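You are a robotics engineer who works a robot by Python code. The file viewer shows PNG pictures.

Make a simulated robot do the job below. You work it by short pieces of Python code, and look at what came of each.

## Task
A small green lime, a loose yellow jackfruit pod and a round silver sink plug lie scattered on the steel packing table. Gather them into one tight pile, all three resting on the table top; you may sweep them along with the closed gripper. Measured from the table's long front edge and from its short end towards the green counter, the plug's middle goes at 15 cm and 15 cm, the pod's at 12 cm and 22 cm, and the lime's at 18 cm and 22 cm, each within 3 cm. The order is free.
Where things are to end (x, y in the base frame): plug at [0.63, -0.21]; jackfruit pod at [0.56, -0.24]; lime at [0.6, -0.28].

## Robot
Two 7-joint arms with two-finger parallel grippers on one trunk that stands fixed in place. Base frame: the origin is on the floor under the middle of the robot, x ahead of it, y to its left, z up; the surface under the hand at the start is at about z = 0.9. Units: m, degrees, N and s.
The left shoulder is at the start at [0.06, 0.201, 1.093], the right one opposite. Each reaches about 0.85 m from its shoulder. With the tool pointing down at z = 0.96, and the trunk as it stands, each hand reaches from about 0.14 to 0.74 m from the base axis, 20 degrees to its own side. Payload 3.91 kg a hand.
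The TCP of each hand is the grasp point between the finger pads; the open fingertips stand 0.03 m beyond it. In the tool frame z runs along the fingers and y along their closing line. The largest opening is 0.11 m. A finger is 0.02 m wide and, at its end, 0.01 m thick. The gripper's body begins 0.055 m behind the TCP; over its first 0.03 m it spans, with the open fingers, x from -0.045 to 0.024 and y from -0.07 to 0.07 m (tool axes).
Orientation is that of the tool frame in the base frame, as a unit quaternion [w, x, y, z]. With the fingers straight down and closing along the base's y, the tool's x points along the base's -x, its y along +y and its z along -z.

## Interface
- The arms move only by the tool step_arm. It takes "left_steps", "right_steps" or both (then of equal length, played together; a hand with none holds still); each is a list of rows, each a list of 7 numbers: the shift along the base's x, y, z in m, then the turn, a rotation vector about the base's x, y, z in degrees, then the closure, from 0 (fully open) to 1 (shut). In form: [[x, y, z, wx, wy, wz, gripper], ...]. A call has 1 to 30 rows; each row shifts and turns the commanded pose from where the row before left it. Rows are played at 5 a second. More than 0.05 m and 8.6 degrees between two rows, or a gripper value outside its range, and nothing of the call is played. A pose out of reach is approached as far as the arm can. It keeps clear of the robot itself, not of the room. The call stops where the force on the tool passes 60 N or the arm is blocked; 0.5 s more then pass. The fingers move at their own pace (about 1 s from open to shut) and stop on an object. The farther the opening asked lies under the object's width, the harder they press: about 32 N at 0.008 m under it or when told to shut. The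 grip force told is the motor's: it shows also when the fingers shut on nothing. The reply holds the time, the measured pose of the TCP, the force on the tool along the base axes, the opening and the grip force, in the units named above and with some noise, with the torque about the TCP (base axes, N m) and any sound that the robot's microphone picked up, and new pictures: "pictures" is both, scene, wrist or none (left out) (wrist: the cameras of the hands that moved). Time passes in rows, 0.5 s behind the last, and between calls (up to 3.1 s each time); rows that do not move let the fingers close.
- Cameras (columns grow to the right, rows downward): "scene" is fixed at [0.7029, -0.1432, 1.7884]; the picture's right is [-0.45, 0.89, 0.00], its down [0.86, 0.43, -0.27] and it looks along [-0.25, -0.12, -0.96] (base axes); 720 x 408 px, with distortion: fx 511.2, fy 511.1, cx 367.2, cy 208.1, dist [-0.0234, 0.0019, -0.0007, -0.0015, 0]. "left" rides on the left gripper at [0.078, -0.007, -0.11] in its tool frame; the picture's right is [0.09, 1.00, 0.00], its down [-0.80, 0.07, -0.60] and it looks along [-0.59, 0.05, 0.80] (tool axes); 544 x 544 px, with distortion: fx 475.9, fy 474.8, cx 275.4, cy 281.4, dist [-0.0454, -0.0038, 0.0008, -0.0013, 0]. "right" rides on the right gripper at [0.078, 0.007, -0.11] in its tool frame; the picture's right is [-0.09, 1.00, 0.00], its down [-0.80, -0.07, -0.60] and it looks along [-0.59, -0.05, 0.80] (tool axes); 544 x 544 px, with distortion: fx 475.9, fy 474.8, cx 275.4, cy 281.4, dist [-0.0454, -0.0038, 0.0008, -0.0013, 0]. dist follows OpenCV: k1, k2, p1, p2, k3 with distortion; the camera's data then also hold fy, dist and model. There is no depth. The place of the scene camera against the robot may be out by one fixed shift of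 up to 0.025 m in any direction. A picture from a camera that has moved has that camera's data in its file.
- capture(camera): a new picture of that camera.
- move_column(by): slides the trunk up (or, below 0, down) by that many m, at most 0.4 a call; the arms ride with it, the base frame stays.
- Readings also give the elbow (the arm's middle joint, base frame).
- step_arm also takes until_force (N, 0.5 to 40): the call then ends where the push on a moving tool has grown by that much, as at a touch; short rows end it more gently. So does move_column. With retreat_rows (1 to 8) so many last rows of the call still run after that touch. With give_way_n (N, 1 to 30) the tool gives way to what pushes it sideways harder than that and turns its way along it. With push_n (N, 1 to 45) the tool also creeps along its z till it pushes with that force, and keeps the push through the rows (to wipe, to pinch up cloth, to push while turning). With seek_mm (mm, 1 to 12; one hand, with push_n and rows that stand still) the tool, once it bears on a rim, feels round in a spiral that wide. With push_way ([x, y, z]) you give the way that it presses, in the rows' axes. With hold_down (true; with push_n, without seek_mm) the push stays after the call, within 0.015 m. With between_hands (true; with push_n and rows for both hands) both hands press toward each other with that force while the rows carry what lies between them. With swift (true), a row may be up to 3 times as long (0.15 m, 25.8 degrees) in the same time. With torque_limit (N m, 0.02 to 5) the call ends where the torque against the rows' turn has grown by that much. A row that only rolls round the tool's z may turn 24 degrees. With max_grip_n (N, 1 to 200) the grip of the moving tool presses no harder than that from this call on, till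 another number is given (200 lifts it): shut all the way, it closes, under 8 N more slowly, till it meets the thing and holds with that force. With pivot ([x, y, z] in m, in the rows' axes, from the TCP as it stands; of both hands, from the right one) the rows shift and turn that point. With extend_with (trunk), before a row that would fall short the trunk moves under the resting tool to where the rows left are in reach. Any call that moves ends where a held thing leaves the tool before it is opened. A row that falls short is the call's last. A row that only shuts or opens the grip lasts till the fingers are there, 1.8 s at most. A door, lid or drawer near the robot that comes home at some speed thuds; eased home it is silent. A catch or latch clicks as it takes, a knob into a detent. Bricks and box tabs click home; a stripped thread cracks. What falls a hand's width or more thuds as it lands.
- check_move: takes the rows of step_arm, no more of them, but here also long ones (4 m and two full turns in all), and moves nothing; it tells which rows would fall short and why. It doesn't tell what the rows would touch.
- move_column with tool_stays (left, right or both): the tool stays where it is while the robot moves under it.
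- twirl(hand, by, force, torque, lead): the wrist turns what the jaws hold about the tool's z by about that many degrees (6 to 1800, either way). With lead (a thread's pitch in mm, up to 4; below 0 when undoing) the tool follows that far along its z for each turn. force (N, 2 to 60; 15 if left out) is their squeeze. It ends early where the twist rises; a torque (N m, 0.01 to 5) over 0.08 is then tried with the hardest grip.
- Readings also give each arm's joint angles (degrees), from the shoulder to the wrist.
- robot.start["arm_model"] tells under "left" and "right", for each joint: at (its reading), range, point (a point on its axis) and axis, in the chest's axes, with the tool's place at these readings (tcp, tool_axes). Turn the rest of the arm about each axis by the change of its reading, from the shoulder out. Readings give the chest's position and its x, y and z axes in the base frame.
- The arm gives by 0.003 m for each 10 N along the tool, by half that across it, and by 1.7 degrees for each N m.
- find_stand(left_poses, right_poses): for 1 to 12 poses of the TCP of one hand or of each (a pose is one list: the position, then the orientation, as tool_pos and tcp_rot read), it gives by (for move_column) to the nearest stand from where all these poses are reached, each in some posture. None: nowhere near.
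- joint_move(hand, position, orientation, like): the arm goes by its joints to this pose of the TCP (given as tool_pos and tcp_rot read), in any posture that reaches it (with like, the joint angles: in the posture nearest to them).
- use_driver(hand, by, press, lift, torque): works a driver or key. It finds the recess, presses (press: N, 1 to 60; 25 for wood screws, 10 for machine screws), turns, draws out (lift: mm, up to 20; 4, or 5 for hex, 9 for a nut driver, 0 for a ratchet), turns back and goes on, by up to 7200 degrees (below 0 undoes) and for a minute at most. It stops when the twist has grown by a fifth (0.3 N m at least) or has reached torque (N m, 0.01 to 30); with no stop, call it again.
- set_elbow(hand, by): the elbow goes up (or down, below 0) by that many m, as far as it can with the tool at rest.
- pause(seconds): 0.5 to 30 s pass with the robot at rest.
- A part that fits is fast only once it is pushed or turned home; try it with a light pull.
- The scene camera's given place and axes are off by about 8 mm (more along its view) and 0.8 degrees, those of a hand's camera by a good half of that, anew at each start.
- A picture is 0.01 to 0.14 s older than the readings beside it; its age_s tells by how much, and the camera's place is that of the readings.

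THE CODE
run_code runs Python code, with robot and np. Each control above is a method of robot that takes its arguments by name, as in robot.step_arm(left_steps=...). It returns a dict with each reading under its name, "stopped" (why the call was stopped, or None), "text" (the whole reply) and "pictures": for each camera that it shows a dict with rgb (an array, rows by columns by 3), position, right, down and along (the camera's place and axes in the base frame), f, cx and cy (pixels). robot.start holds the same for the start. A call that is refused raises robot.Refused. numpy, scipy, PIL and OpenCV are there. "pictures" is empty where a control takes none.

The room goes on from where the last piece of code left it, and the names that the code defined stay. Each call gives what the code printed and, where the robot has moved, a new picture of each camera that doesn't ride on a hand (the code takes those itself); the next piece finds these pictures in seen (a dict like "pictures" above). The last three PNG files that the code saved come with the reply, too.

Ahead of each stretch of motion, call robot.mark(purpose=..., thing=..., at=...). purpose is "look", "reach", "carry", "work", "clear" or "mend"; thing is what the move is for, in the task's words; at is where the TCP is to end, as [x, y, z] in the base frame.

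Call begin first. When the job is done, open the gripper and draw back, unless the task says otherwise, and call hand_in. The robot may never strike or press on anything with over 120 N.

Request:
begin()

```text
The code runs in /workdir/runs/start0.
time: 0.0
left_tool_pos: [0.3771, 0.0003, 1.0984]
left_tcp_rot: [-0.001, 0.0, 1.0, 0.001]
left_force: [-0.8, 0.7, -0.5]
left_ft_torque: [0.0, -0.01, -0.02]
left_finger_gap: 0.11
left_grip_force: 0.1
left_joint angles: [-39.7, 26.2, -0.2, 97.3, -16.2, 70.3, 46.8]
left_elbow: [0.1754, 0.2131, 1.4096]
right_tool_pos: [0.3356, -0.3544, 1.1299]
right_tcp_rot: [-0.001, 0.0, 1.0, 0.001]
right_force: [1.0, 0.9, -0.4]
right_ft_torque: [0.04, 0.0, 0.01]
right_finger_gap: 0.11
right_grip_force: 0.0
right_joint angles: [16.6, -4.4, 3.9, 104.8, -19.8, 75.9, -8.4]
right_elbow: [0.035, -0.3081, 1.4111]
trunk travel left (down, up): [-0.537, 0.053]
chest position: [0.0014, -0.0011, 1.092]
chest axes: [[1.0, 0.0, -0.0012], [0.0, 1.0, 0.0007], [0.0012, -0.0007, 1.0]]
at 0 s; pictures: scene
```

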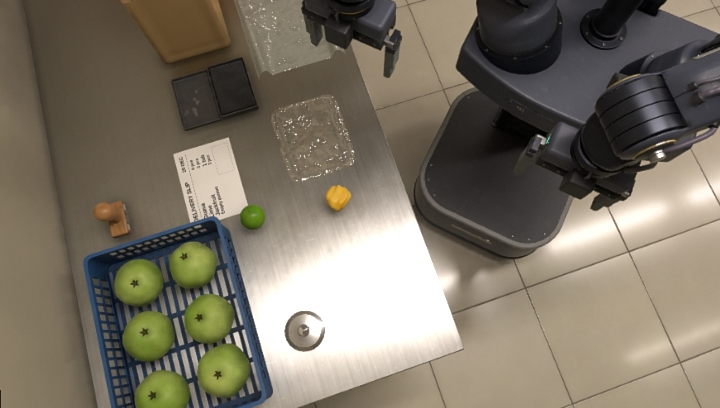

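```python
from PIL import Image
import cv2
print(robot.start.keys())
P={}
for c in ['scene','left','right']:
    r=robot.capture(camera=c)
    p=r['pictures'][c]; P[c]=p
    print(c,{k:v for k,v in p.items() if k!='rgb'})
im=Image.fromarray(P['scene']['rgb']); im.resize((1800,1020),Image.LANCZOS).save('s.png')
Image.fromarray(P['left']['rgb']).save('l.png');Image.fromarray(P['right']['rgb']).save('r.png')
print(robot.start['arm_model'])
```

```text
dict_keys(['stopped', 'text', 'time', 'left_tool_pos', 'left_tcp_rot', 'left_force', 'left_ft_torque', 'left_finger_gap', 'left_grip_force', 'left_joint angles', 'left_elbow', 'right_tool_pos', 'right_tcp_rot', 'right_force', 'right_ft_torque', 'right_finger_gap', 'right_grip_force', 'right_joint angles', 'right_elbow', 'trunk travel left (down, up)', 'chest position', 'chest axes', 'pictures', 'arm_model'])
scene {'position': array([ 0.7029, -0.1432,  1.7884]), 'right': array([-0.4462,  0.8949,  0.    ]), 'down': array([ 0.8607,  0.4291, -0.2739]), 'along': array([-0.2451, -0.1222, -0.9618]), 'f': 511.2, 'cx': 367.2, 'cy': 208.1, 'fy': 511.1, 'dist': array([-0.0234,  0.0019, -0.0007, -0.0015,  0.    ]), 'model': 'radial', 'age_s': 0.107}
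left {'position': array([ 0.2988, -0.0058,  1.2092]), 'right': array([-0.0854,  0.9963,  0.0018]), 'down': array([0.8017, 0.0677, 0.5938]), 'along': array([ 0.5915,  0.0521, -0.8046]), 'f': 475.9, 'cx': 275.4, 'cy': 281.4, 'fy': 474.8, 'dist': array([-0.0454, -0.0038,  0.0008, -0.0013,  0.    ]), 'model': 'radial', 'age_s': 0.045}
right {'position': array([ 0.2578, -0.3482,  1.2403]), 'right': array([ 8.870e-02,  9.961e-01, -6.000e-04]), 'down': array([ 0.8008, -0.0709,  0.5947]), 'along': array([ 0.5923, -0.0532, -0.8039]), 'f': 475.9, 'cx': 275.4, 'cy': 281.4, 'fy': 474.8, 'dist': array([-0.0454, -0.0038,  0.0008, -0.0013,  0.    ]), 'model': 'radial', 'age_s': 0.016}
{'left': {'at': [-39.65, 26.22, -0.21, 97.33, -16.25, 70.26, 46.82], 'range': [[-129.0, 129.0], [-84.0, 118.0], [-147.0, 147.0], [2.0, 152.0], [-164.0, 164.0], [-115.0, 115.0], [-172.0, 172.0]], 'point': [[0.0589, 0.1469, -0.151], [0.0587, 0.2022, 0.0001], [0.093, 0.2066, 0.0954], [0.1733, 0.2169, 0.3178], [0.2376, 0.1484, 0.2842], [0.3743, 0.0027, 0.2129], [0.3744, 0.0026, 0.1429]], 'axis': [[-0.0011, 0.3436, 0.9391], [0.6384, 0.7231, -0.2638], [-0.339, -0.0435, -0.9398], [0.6359, 0.7256, -0.263], [-0.6445, 0.6867, 0.3363], [0.7293, 0.6842, 0.0006], [-0.0015, 0.0008, 1.0]], 'slides': [False, False, False, False, False, False, False], 'tcp': [0.3746, 0.0025, 0.0079], 'tool_axes': [[-1.0, 0.0001, -0.0015], [0.0001, 1.0, -0.0008], [0.0015, -0.0008, -1.0]]}, 'right': {'at': [16.56, -4.45, 3.86, 104.83, -19.83, 75.87, -8.43], 'range': [[-129.0, 129.0], [-84.0, 118.0], [-147.0, 147.0], [2.0, 152.0], [-164.0, 164.0], [-115.0, 115.0], [-172.0, 172.0]], 'point': [[0.0589, -0.1455, -0.1508], [0.0587, -0.2006, 0.0004], [0.051, -0.2331, 0.0962], [0.0332, -0.3089, 0.3196], [0.129, -0.3231, 0.2954], [0.3326, -0.3533,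 0.2439], [0.3327, -0.3534, 0.1739]], 'axis': [[0.0011, 0.3422, -0.9396], [0.2846, 0.9007, 0.3284], [-0.0754, -0.3204, 0.9443], [0.2196, 0.9184, 0.3292], [0.9596, -0.1425, -0.2427], [0.1469, 0.9892, 0.0], [0.0015, -0.0002, -1.0]], 'slides': [False, False, False, False, False, False, False], 'tcp': [0.3329, -0.3534, 0.0389], 'tool_axes': [[-1.0, 0.0003, -0.0015], [0.0003, 1.0, -0.0002], [0.0015, -0.0002, -1.0]]}}
at 0 s; pictures: s.png, l.png, r.png
```

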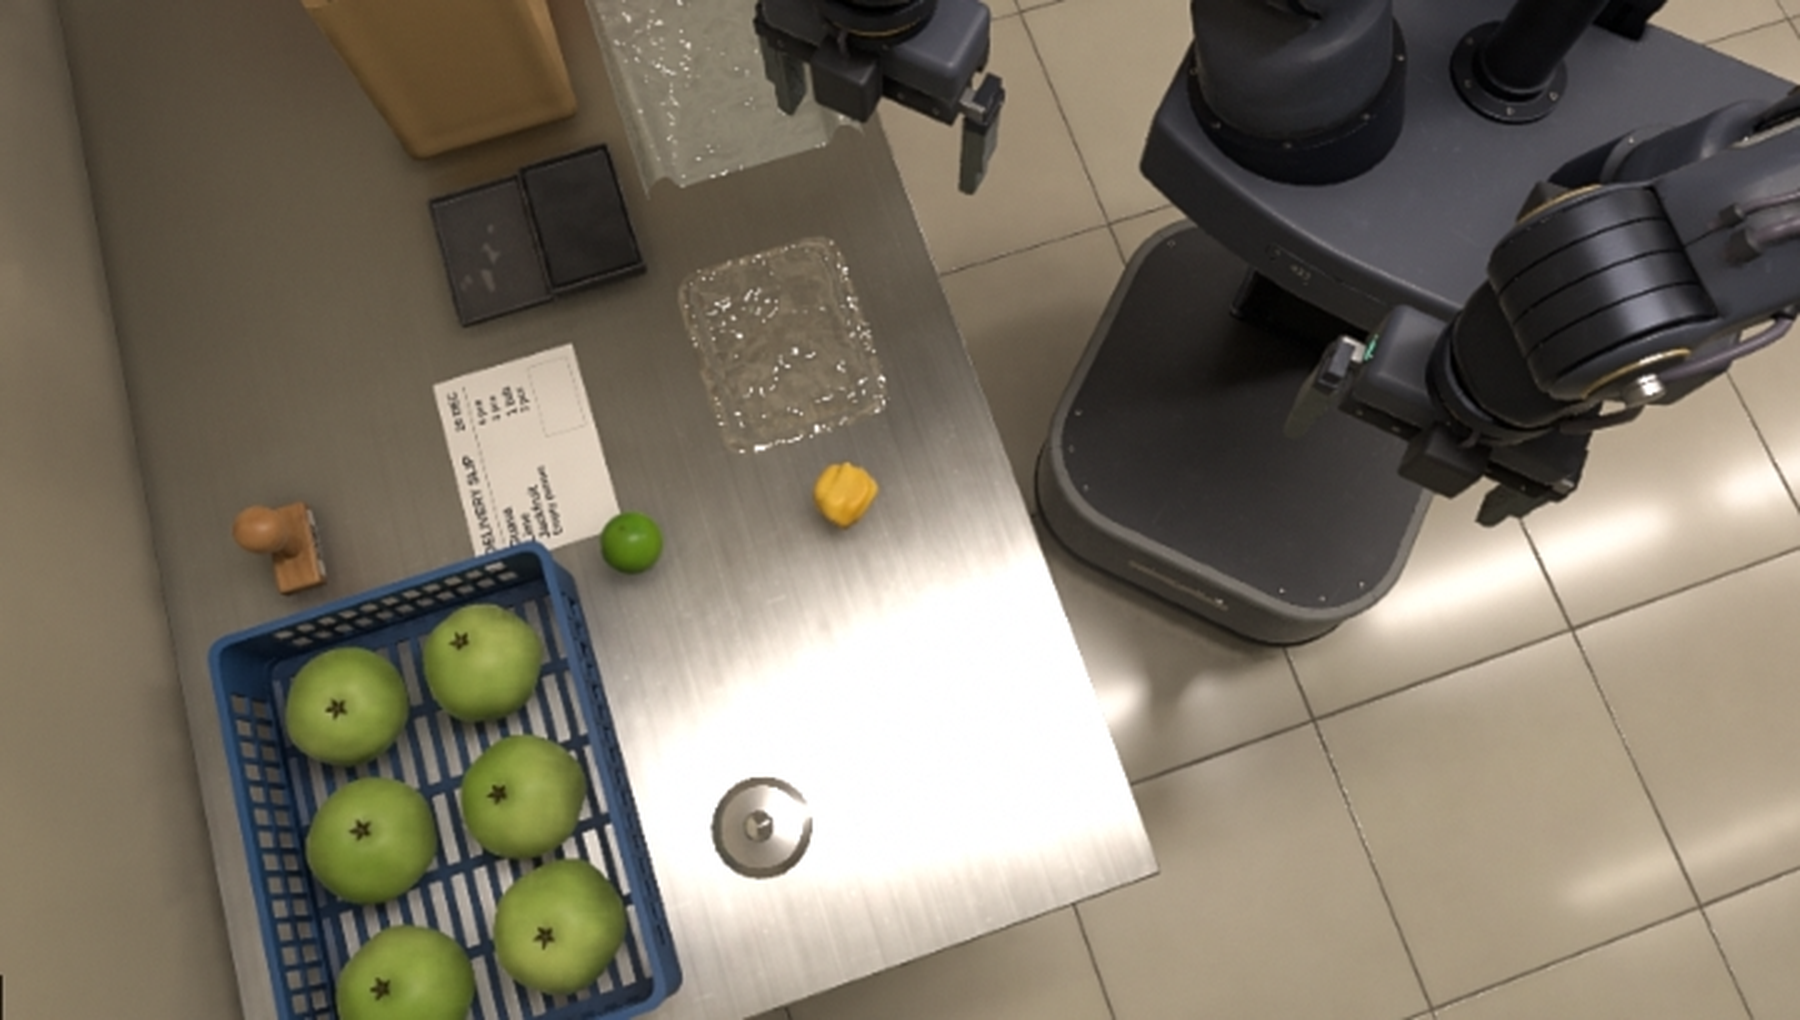

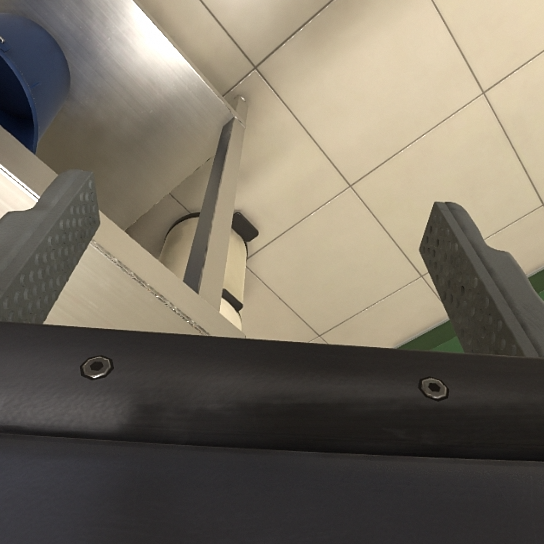

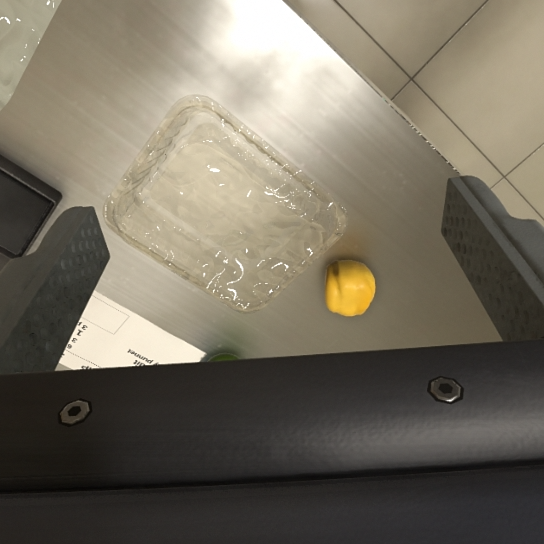

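```python
def ray(p,u,v):
    K=np.array([[p['f'],0,p['cx']],[0,p['fy'],p['cy']],[0,0,1]])
    x,y=cv2.undistortPoints(np.array([[[u,v]]],float),K,np.array(p['dist'],float))[0,0]
    d=x*np.array(p['right'])+y*np.array(p['down'])+np.array(p['along'])
    return np.array(p['position']),d/np.linalg.norm(d)
def bp(p,u,v,z):
    o,d=ray(p,u,v); return o+d*(z-o[2])/d[2]
def proj(p,X):
    d=np.array(X,float)-p['position']
    c=np.array([d@p['right'],d@p['down'],d@p['along']])
    K=np.array([[p['f'],0,p['cx']],[0,p['fy'],p['cy']],[0,0,1]])
    return cv2.projectPoints(c[None],np.zeros(3),np.zeros(3),K,np.array(p['dist'],float))[0].ravel()
def tri(rs):
    A=np.zeros((3,3));b=np.zeros(3)
    for o,d in rs:
        M=np.eye(3)-np.outer(d,d);A+=M;b+=M@o
    X=np.linalg.solve(A,b)
    return X,[np.linalg.norm(np.cross(X-o,d)) for o,d in rs]
def crop(p,box,s,name):
    im=Image.fromarray(p['rgb']).crop(box); im.resize((im.width*s,im.height*s),Image.BICUBIC).save(name)
np.set_printoptions(precision=4,suppress=True)
S=P['scene'];R=P['right']
print('pod',tri([ray(S,338,197.5),ray(R,350,288)]))
print('slip corner',tri([ray(S,247.5,204.5),ray(R,205,353)]))
for z in [0.88,0.9,0.92]:
  print(z)
  for n,(u,v) in dict(pod=(338,197.5),lime=(252.5,216.5),plug=(304.5,331),corner=(463,349),e1=(354,54),e2=(300,407),basket1=(216,217),basket2=(272,394)).items(): print(' ',n,bp(S,u,v,z))
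crop(S,(230,170,370,250),8,'a.png');crop(S,(270,295,340,365),12,'b.png');crop(R,(300,240,400,340),8,'c.png')
```

```text
pod (array([ 0.4921, -0.3074,  0.9373]), [np.float64(0.0020443082100501226), np.float64(0.0020443082100500814)])
slip corner (array([ 0.5705, -0.444 ,  0.9218]), [np.float64(0.0014095661161180365), np.float64(0.001409566116117955)])
0.88
  pod [ 0.4773 -0.3163  0.88  ]
  lime [ 0.58   -0.4402  0.88  ]
  plug [ 0.7179 -0.2569  0.88  ]
  corner [0.6233 0.0013 0.88  ]
  e1 [ 0.193  -0.4271  0.88  ]
  e2 [ 0.8305 -0.2047  0.88  ]
  basket1 [ 0.6108 -0.4999  0.88  ]
  basket2 [ 0.8334 -0.2566  0.88  ]
0.9
  pod [ 0.4823 -0.3125  0.9   ]
  lime [ 0.5827 -0.4337  0.9   ]
  plug [ 0.7176 -0.2544  0.9   ]
  corner [ 0.6251 -0.0019  0.9   ]
  e1 [ 0.2042 -0.4209  0.9   ]
  e2 [ 0.8277 -0.2033  0.9   ]
  basket1 [ 0.6129 -0.4921  0.9   ]
  basket2 [ 0.8305 -0.2541  0.9   ]
0.92
  pod [ 0.4872 -0.3087  0.92  ]
  lime [ 0.5854 -0.4271  0.92  ]
  plug [ 0.7173 -0.2519  0.92  ]
  corner [ 0.6268 -0.0051  0.92  ]
  e1 [ 0.2154 -0.4146  0.92  ]
  e2 [ 0.8249 -0.202   0.92  ]
  basket1 [ 0.6149 -0.4842  0.92  ]
  basket2 [ 0.8277 -0.2516  0.92  ]
at 0 s; pictures: a.png, b.png, c.png
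```

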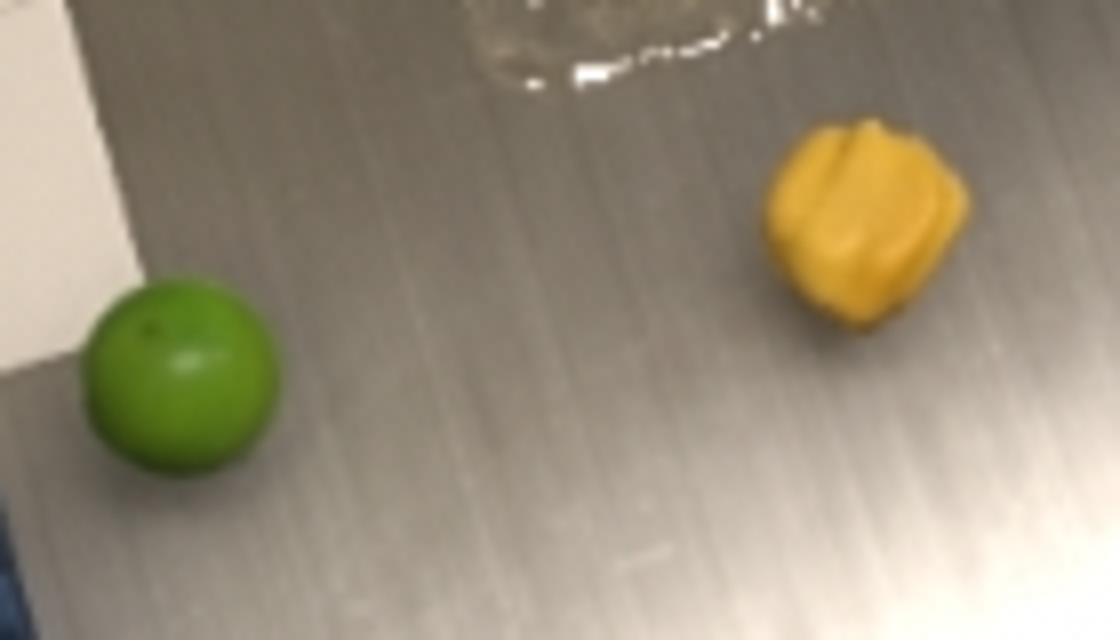

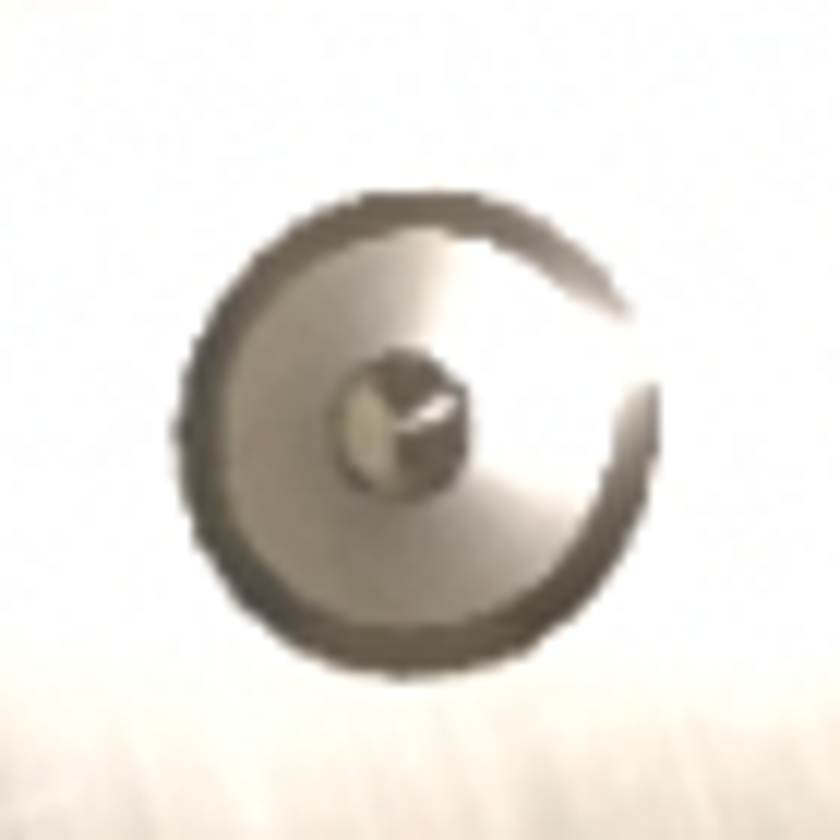

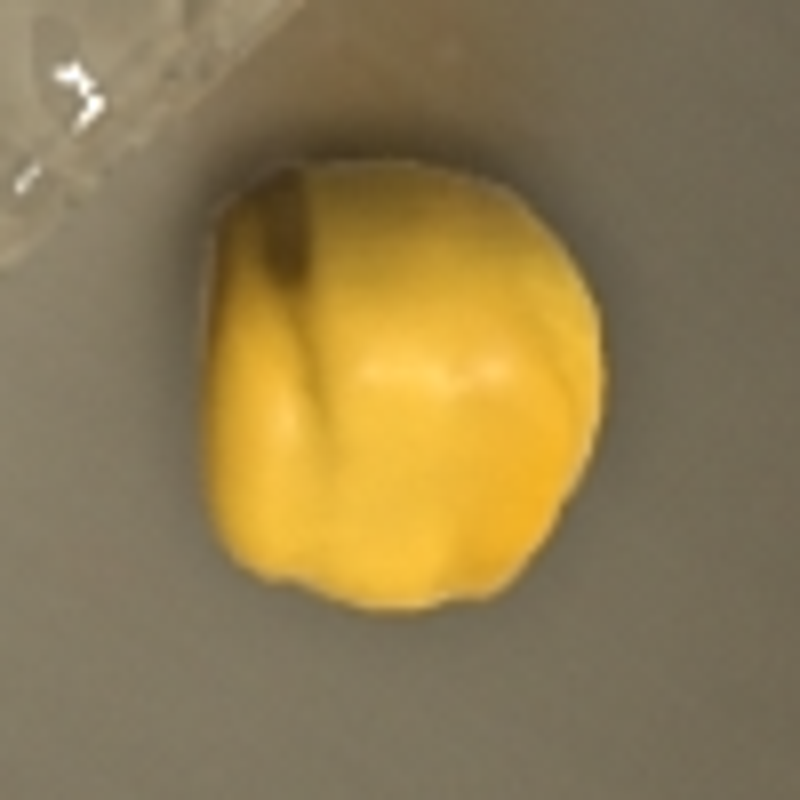

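```python
L=P['left']
crop(L,(0,130,260,350),5,'a.png');crop(R,(260,0,480,200),5,'b.png');crop(R,(40,200,400,380),4,'c.png')
```

```text
at 0 s; pictures: a.png, b.png, c.png
```

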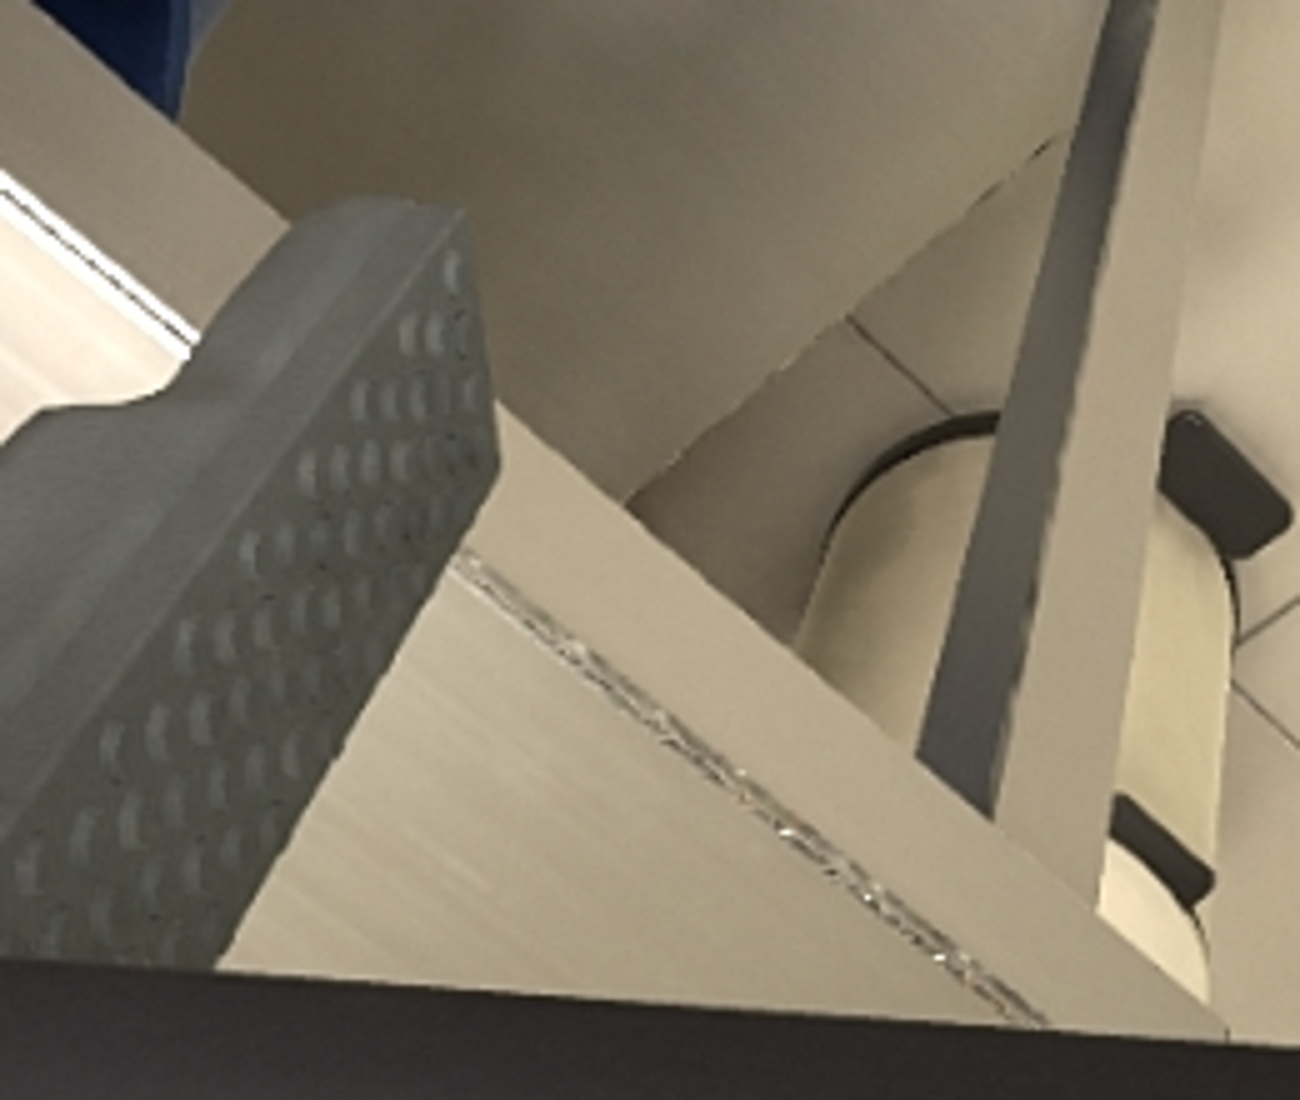

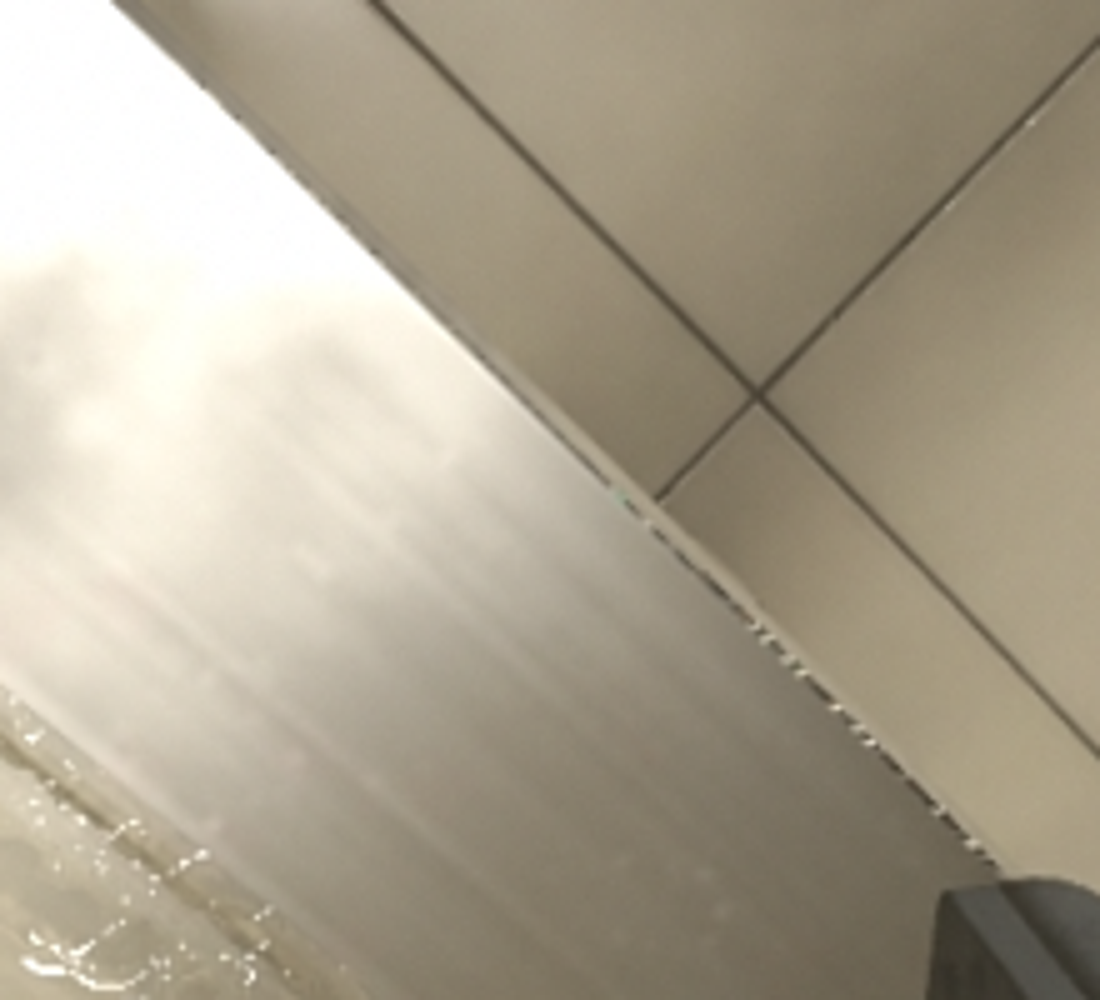

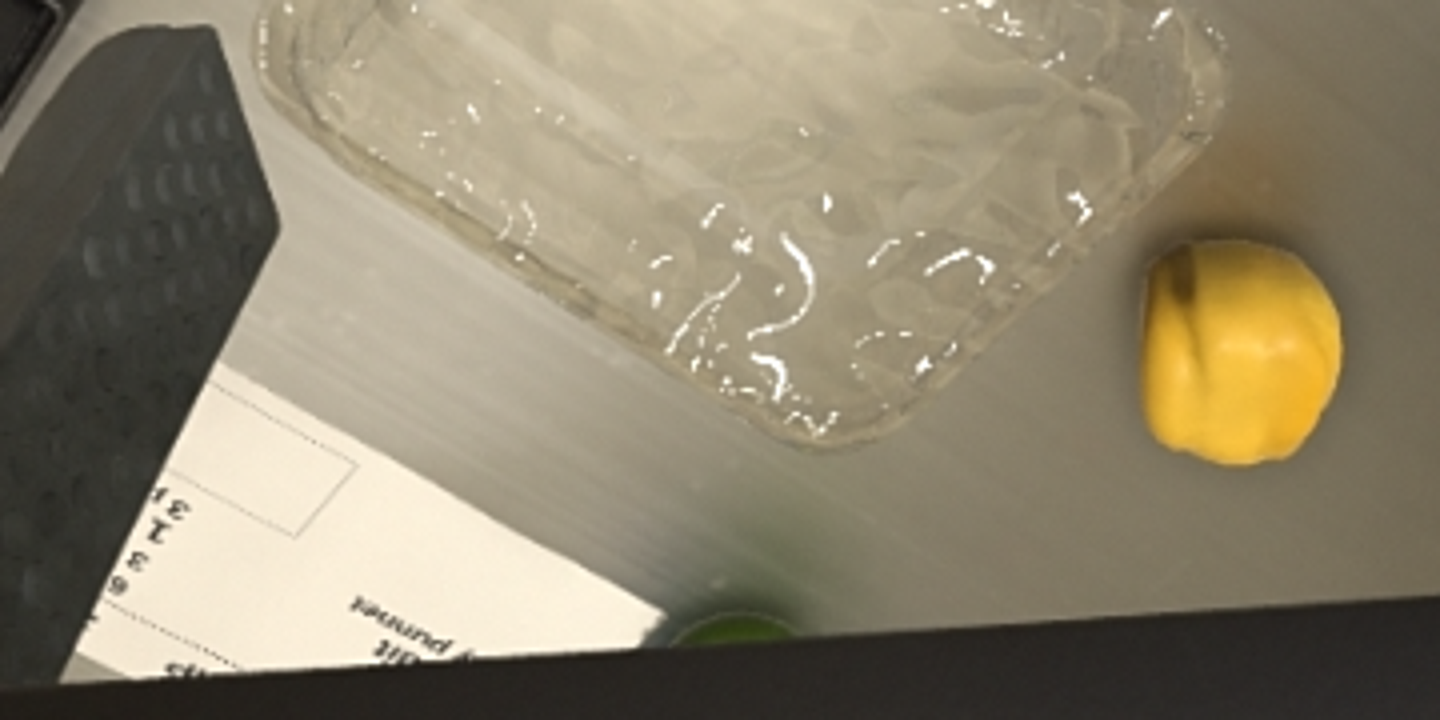

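```python
C0=np.array([0.627,-0.002]); IN=np.array([1,-1])/2**.5; AL=np.array([-1,-1])/2**.5
def tb(X): d=np.array(X[:2])-C0; return np.array([d@IN,d@AL])
for z in [0.89,0.9,0.91,0.92]:
    print(z,'L',[tb(bp(L,u/5-.4,130+v/5-.4,z)) for u,v in [(0,188),(460,562),(1030,1020)]],'R',[tb(bp(R,260+u/5-.4,v/5-.4,z)) for u,v in [(115,0),(620,493),(995,865)]])
    print('   S',[tb(bp(S,u,v,z)) for u,v in [(354,54),(463,349),(300,407)]])
print('box c1',tri([ray(S,586/2.5,429/2.5),ray(R,40+357/4,200+464/4)]))
print('box c2',tri([ray(S,548/2.5,438/2.5),ray(R,40+297/4,200+538/4)]))
print('slip',tri([ray(S,249.3,210.5),ray(R,40+667/4,200+612/4)]))
for s,r in [((735/2.5,452/2.5),(40+830/4,200+454/4)),((885/2.5,408/2.5),(40+1228/4,200+70/4)),((830/2.5,240/2.5),(198,95)),((683/2.5,280/2.5),(103,215))]:
    X,e=tri([ray(S,*s),ray(R,*r)]);print('punnet',X,tb(X),e)
for z in [0.915,0.925,0.935]:
    print('pod',bp(R,350,288,z),bp(S,338,197.5,z),tb(bp(R,350,288,z)))
# fingertip check
T=np.array(robot.start['right_tool_pos'])
for dx in [-.01,.01]:
  for dy in [-.055,.055]: print(dx,dy,proj(R,T+[dx,dy,-.03]))
crop(S,(70,200,290,408),6,'a.png')
```

```text
0.89 L [array([0.0072, 0.2601]), array([0.0077, 0.1775]), array([0.0083, 0.0499])] R [array([0.0059, 0.4814]), array([0.0068, 0.3854]), array([0.0074, 0.2975])]
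   S [array([-0.0045,  0.6014]), array([-0.0032,  0.0008]), array([ 0.2857, -0.    ])]
0.9 L [array([-0.0002,  0.2593]), array([0.0003, 0.1793]), array([0.0009, 0.0557])] R [array([0.0052, 0.4821]), array([0.0062, 0.3888]), array([0.0067, 0.3035])]
   S [array([-0.0028,  0.5952]), array([-0.0014,  0.0013]), array([0.2843, 0.0005])]
0.91 L [array([-0.0076,  0.2585]), array([-0.0071,  0.1811]), array([-0.0066,  0.0615])] R [array([0.0046, 0.4828]), array([0.0055, 0.3923]), array([0.0061, 0.3094])]
   S [array([-0.001,  0.589]), array([0.0003, 0.0018]), array([0.2828, 0.001 ])]
0.92 L [array([-0.015 ,  0.2577]), array([-0.0145,  0.1829]), array([-0.014 ,  0.0673])] R [array([0.004 , 0.4835]), array([0.0049, 0.3957]), array([0.0054, 0.3154])]
   S [array([0.0007, 0.5828]), array([0.0021, 0.0023]), array([0.2813, 0.0015])]
box c1 (array([ 0.5256, -0.5033,  0.9132]), [np.float64(0.001907877896419626), np.float64(0.0019078778964194917)])
box c2 (array([ 0.5444, -0.5227,  0.9159]), [np.float64(0.0013644867933284093), np.float64(0.0013644867933284906)])
slip (array([ 0.5775, -0.4415,  0.9138]), [np.float64(0.0016210650620896033), np.float64(0.001621065062089756)])
punnet [ 0.5017 -0.3891  0.9485] [0.1851 0.3624] [np.float64(0.0035367802886148965), np.float64(0.0035367802886150973)]
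punnet [ 0.4246 -0.3103  0.9424] [0.0749 0.3611] [np.float64(0.002118016648652451), np.float64(0.0021180166486523514)]
punnet [ 0.3296 -0.4003  0.9538] [0.0714 0.4919] [np.float64(0.0001834468555290089), np.float64(0.00018344685552897048)]
punnet [ 0.4039 -0.4812  0.9505] [0.181  0.4966] [np.float64(0.00030872488805439794), np.float64(0.0003087248880544655)]
pod [ 0.5102 -0.3064  0.915 ] [ 0.486  -0.3096  0.915 ] [0.1326 0.2979]
pod [ 0.5024 -0.3077  0.925 ] [ 0.4885 -0.3077  0.925 ] [0.1281 0.3042]
pod [ 0.4947 -0.309   0.935 ] [ 0.4909 -0.3058  0.935 ] [0.1235 0.3106]
-0.01 -0.055 [109.2722 206.3872]
-0.01 0.055 [446.7086 179.364 ]
0.01 -0.055 [125.6571 256.5546]
0.01 0.055 [439.7828 233.0933]
at 0 s; pictures: a.png
```

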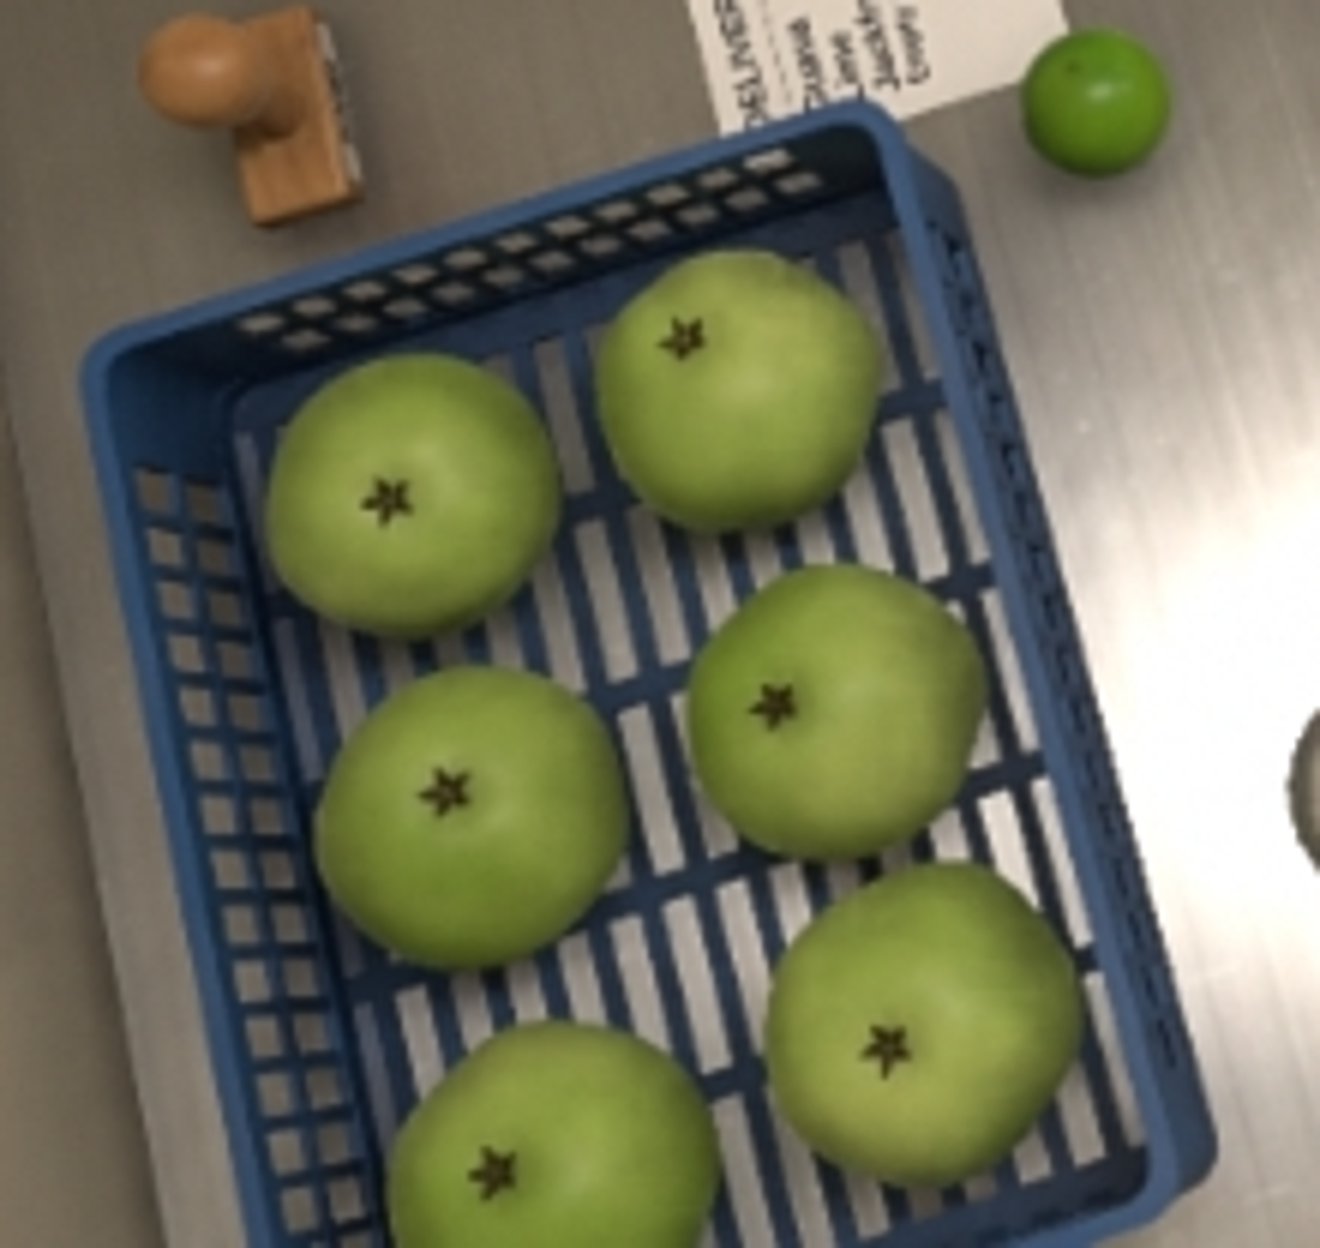

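```python
from scipy.spatial.transform import Rotation as Rot, Slerp
from scipy.interpolate import CubicSpline, PchipInterpolator
R0=Rot.from_quat([0,1,0,0])
def ori(yaw,lean=0,lean_dir=None):
    # lean: fingers point outward toward heading lean_dir (deg)
    if lean_dir is None: lean_dir=yaw
    a=np.radians(lean_dir)
    return Rot.from_rotvec(np.radians(lean)*np.array([np.sin(a),-np.cos(a),0]))*Rot.from_euler('z',yaw,degrees=True)*R0
def q(r): x=r.as_quat(); return [x[3],x[0],x[1],x[2]]
def fromq(w): return Rot.from_quat([w[1],w[2],w[3],w[0]])
st=dict(robot.start); G=0.0
def cur(): return np.array(st['right_tool_pos'],float),fromq(st['right_tcp_rot'])
def chk(poses):
    p,r=cur();rows=[]
    for P_,R_ in poses:
        rows.append(list(np.array(P_)-p)+list((R_*r.inv()).as_rotvec(degrees=True))+[0.4]);p=np.array(P_);r=R_
    print(robot.check_move(right_steps=[[float(x) for x in w] for w in rows])['text'])
base=[([0.497,-0.308,1.02],ori(0)),([0.497,-0.308,0.94],ori(0)),([0.556,-0.243,0.94],ori(-20)),([0.556,-0.243,1.02],ori(-20)),([0.587,-0.427,1.02],ori(-45)),([0.587,-0.427,0.94],ori(-45)),([0.598,-0.285,0.94],ori(-45)),([0.598,-0.285,1.02],ori(-45))]
chk(base+[([0.72,-0.253,1.01],ori(-45)),([0.72,-0.253,0.94],ori(-45)),([0.627,-0.214,0.94],ori(-45))])
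chk(base+[([0.72,-0.253,1.01],ori(-45,10)),([0.72,-0.253,0.94],ori(-45,10)),([0.627,-0.214,0.94],ori(-45,10))])
print(ori(-45,10).as_matrix())
```

```text
right hand would fall short: row 9, 10 (row 9: joint 4 at its end (1 is at the shoulder); short by 0.023 m and 0.0 degrees; another posture of the arm reaches the last pose; with extend_with the robot looks for a place from which the rows are in reach)
every row is in reach
[[-0.6964  0.7071  0.1228]
 [ 0.6964  0.7071 -0.1228]
 [-0.1736  0.     -0.9848]]
at 0 s; pictures: scene
```

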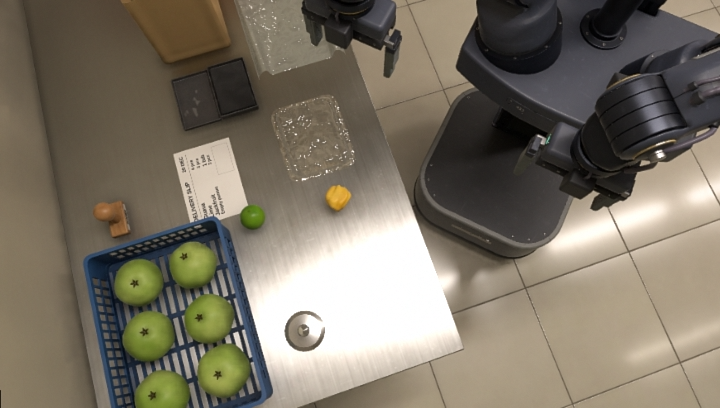

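```python
def gv(w): return float(np.clip(1-w/0.11,0,1))
def plan(wps,speed=0.03,rspeed=6.0,gfrac=(0,1)):
    # wps: list of (pos, rot, grip); one smooth path through them
    p,r=cur()
    Ps=[p]+[np.array(w[0],float) for w in wps]; Rs=[r]+[w[1] for w in wps]; Gs=[G]+[w[2] for w in wps]
    d=[max(np.linalg.norm(Ps[i+1]-Ps[i])/speed,np.degrees((Rs[i+1]*Rs[i].inv()).magnitude())/rspeed,0.05) for i in range(len(wps))]
    s=np.r_[0,np.cumsum(d)]; n=int(np.ceil(s[-1]))+2
    v=np.minimum(1,np.minimum(np.arange(n)+1,n-np.arange(n))/2.5); u=np.minimum(np.cumsum(v)/v.sum()*s[-1],s[-1])
    f=PchipInterpolator(s,np.array(Ps)); sl=Slerp(s,Rot.concatenate(Rs))
    rows=[]
    for t in u:
        pn=f(t);rn=sl(t)
        rows.append([float(x) for x in list(pn-p)+list((rn*r.inv()).as_rotvec(degrees=True))+[np.interp(t,s,Gs)]]);p,r=pn,rn
    return rows
def run(rows,**k):
    global st,G
    r=robot.step_arm(right_steps=rows,**k); st=r; G=rows[-1][6]
    print({a:r.get(a) for a in ['stopped','time','right_tool_pos','right_tcp_rot','right_force','right_finger_gap','right_grip_force']})
    for l in r['text'].split('\n'):
        if 'sound' in l.lower() or 'short' in l.lower(): print(l)
    return r
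def snap(name='w.png',s=2):
    p=robot.capture(camera='right')['pictures']['right']; crop(p,(0,0,544,544),s,name); return p
robot.mark(purpose='reach',thing='jackfruit pod',at=[0.499,-0.308,1.005])
run(plan([([0.499,-0.308,1.005],ori(0),gv(0.07))]))
R2=snap()
```

```text
{'stopped': None, 'time': 3.1, 'right_tool_pos': [0.4976, -0.308, 1.0061], 'right_tcp_rot': [0.002, 0.0, 1.0, -0.002], 'right_force': [0.3, 0.3, -1.0], 'right_finger_gap': 0.0716, 'right_grip_force': 0.1}
at 3 s; pictures: scene, w.png
```

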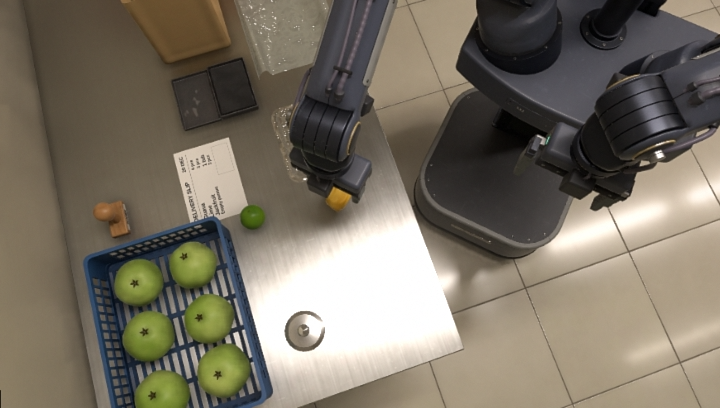

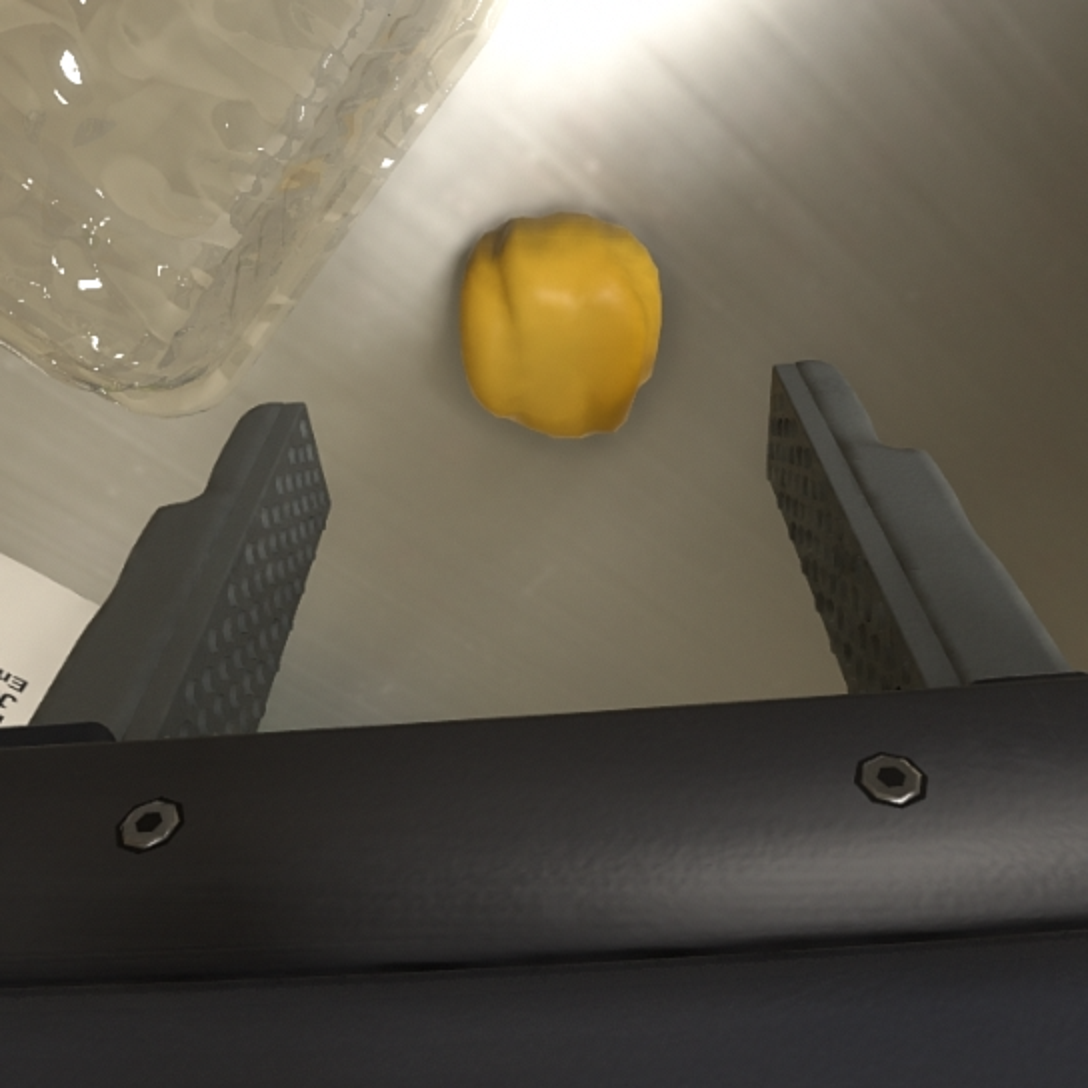

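```python
def blob(p,lo,hi,near):
    h=cv2.cvtColor(p['rgb'],cv2.COLOR_RGB2HSV); m=cv2.inRange(h,np.array(lo),np.array(hi))
    m=cv2.morphologyEx(m,cv2.MORPH_CLOSE,np.ones((5,5),np.uint8))
    cs=[c for c in cv2.findContours(m,cv2.RETR_EXTERNAL,cv2.CHAIN_APPROX_NONE)[0] if cv2.contourArea(c)>40]
    c=min(cs,key=lambda c:np.linalg.norm(c[:,0].mean(0)-near)); M=cv2.moments(c)
    return np.array([M['m10']/M['m00'],M['m01']/M['m00']]),cv2.boundingRect(c),c[:,0]
YL=([14,150,60],[30,255,255])
a=blob(R,*YL,(350,288));b=blob(R2,*YL,(280,162));c=blob(S,*YL,(338,197))
print(a[:2],b[:2],c[:2])
X,e=tri([ray(R,*a[0]),ray(R2,*b[0])]);print(X,e)
print(tri([ray(S,*c[0]),ray(R2,*b[0])]))
# slip's edge in both views
for z in [0.89,0.9,0.91,0.92]:
    print(z,[tb(bp(R,40+u/4-.4,200+v/4-.4,z)) for u,v in [(222,362),(667,612)]],[tb(bp(R2,u/2,v/2,z)) for u,v in [(0,553),(101,604)]],[tb(bp(S,u/2.5-.3,v/2.5-.3,z)) for u,v in [(572,345),(618,510)]])
for z in [0.93,0.94,0.95]:
    print('punnet',z,[tb(bp(R,40+u/4,200+v/4,z)) for u,v in [(920,408),(1200,155)]],[tb(bp(R2,u/2,v/2,z)) for u,v in [(232,388),(490,35)]])
print('pod w',bp(R2,230,160,X[2]),bp(R2,331,155,X[2]),bp(R2,283,106,X[2]),bp(R2,283,219,X[2]))
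T,r_=cur()
for dx in [.01,-.01]:
  for dy in [-.0358,.0358]: print(dx,dy,2*proj(R2,T+r_.apply([dx,dy,.03])))
```

```text
(array([348.7173, 287.6907]), (325, 261, 51, 55)) (array([279.6435, 162.3832]), (230, 110, 100, 108)) (array([337.0624, 197.3181]), (326, 186, 24, 25))
[ 0.4996 -0.3076  0.927 ] [np.float64(0.0015901484475601521), np.float64(0.001590148447560066)]
(array([ 0.4929, -0.306 ,  0.9415]), [np.float64(0.00023273352548606056), np.float64(0.00023273352548593468)])
0.89 [array([0.2984, 0.4623]), array([0.2986, 0.3356])] [array([0.2967, 0.3779]), array([0.2956, 0.346 ])] [array([0.2784, 0.5047]), array([0.2787, 0.3666])]
0.9 [array([0.2894, 0.4636]), array([0.2896, 0.3405])] [array([0.2865, 0.377 ]), array([0.2854, 0.3465])] [array([0.277 , 0.4996]), array([0.2773, 0.3631])]
0.91 [array([0.2804, 0.4648]), array([0.2806, 0.3453])] [array([0.2762, 0.376 ]), array([0.2752, 0.347 ])] [array([0.2757, 0.4944]), array([0.2759, 0.3595])]
0.92 [array([0.2714, 0.4661]), array([0.2716, 0.3502])] [array([0.266 , 0.3751]), array([0.265 , 0.3475])] [array([0.2743, 0.4893]), array([0.2745, 0.3559])]
punnet 0.93 [array([0.1793, 0.3484]), array([0.0973, 0.347 ])] [array([0.1795, 0.3514]), array([0.0902, 0.3503])]
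punnet 0.94 [array([0.173 , 0.3535]), array([0.0936, 0.3521])] [array([0.1733, 0.3517]), array([0.0889, 0.3506])]
punnet 0.95 [array([0.1667, 0.3585]), array([0.0899, 0.3572])] [array([0.1672, 0.352 ]), array([0.0875, 0.351 ])]
pod w [ 0.496  -0.3267  0.927 ] [ 0.4975 -0.2847  0.927 ] [ 0.4757 -0.3029  0.927 ] [ 0.5259 -0.307   0.927 ]
0.01 -0.0358 [323.6284 399.0967]
0.01 0.0358 [767.3598 362.1297]
-0.01 -0.0358 [349.8022 502.0461]
-0.01 0.0358 [762.5688 469.903 ]
at 3 s; pictures: none, as the robot has not moved
```

```python
robot.mark(purpose='reach',thing='jackfruit pod',at=[0.503,-0.3045,0.939])
r=run(plan([([0.503,-0.3045,0.975],ori(0),gv(0.056)),([0.503,-0.3045,0.939],ori(0),gv(0.056))],speed=0.014))
if r['stopped'] is None and abs(r['right_force'][2])<5:
    run([[0,0,0,0,0,0,1.0]],max_grip_n=8)
R3=snap()
```

```text
{'stopped': None, 'time': 5.0, 'right_tool_pos': [0.5038, -0.3039, 0.9382], 'right_tcp_rot': [-0.001, 0.001, 1.0, 0.0], 'right_force': [0.2, -0.7, -1.0], 'right_finger_gap': 0.0577, 'right_grip_force': 0.0}
{'stopped': None, 'time': 7.3, 'right_tool_pos': [0.504, -0.3042, 0.9403], 'right_tcp_rot': [-0.003, 0.0, 1.0, 0.002], 'right_force': [0.1, -0.5, 2.0], 'right_finger_gap': 0.0318, 'right_grip_force': 9.0}
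at 7 s; pictures: scene, w.png
```

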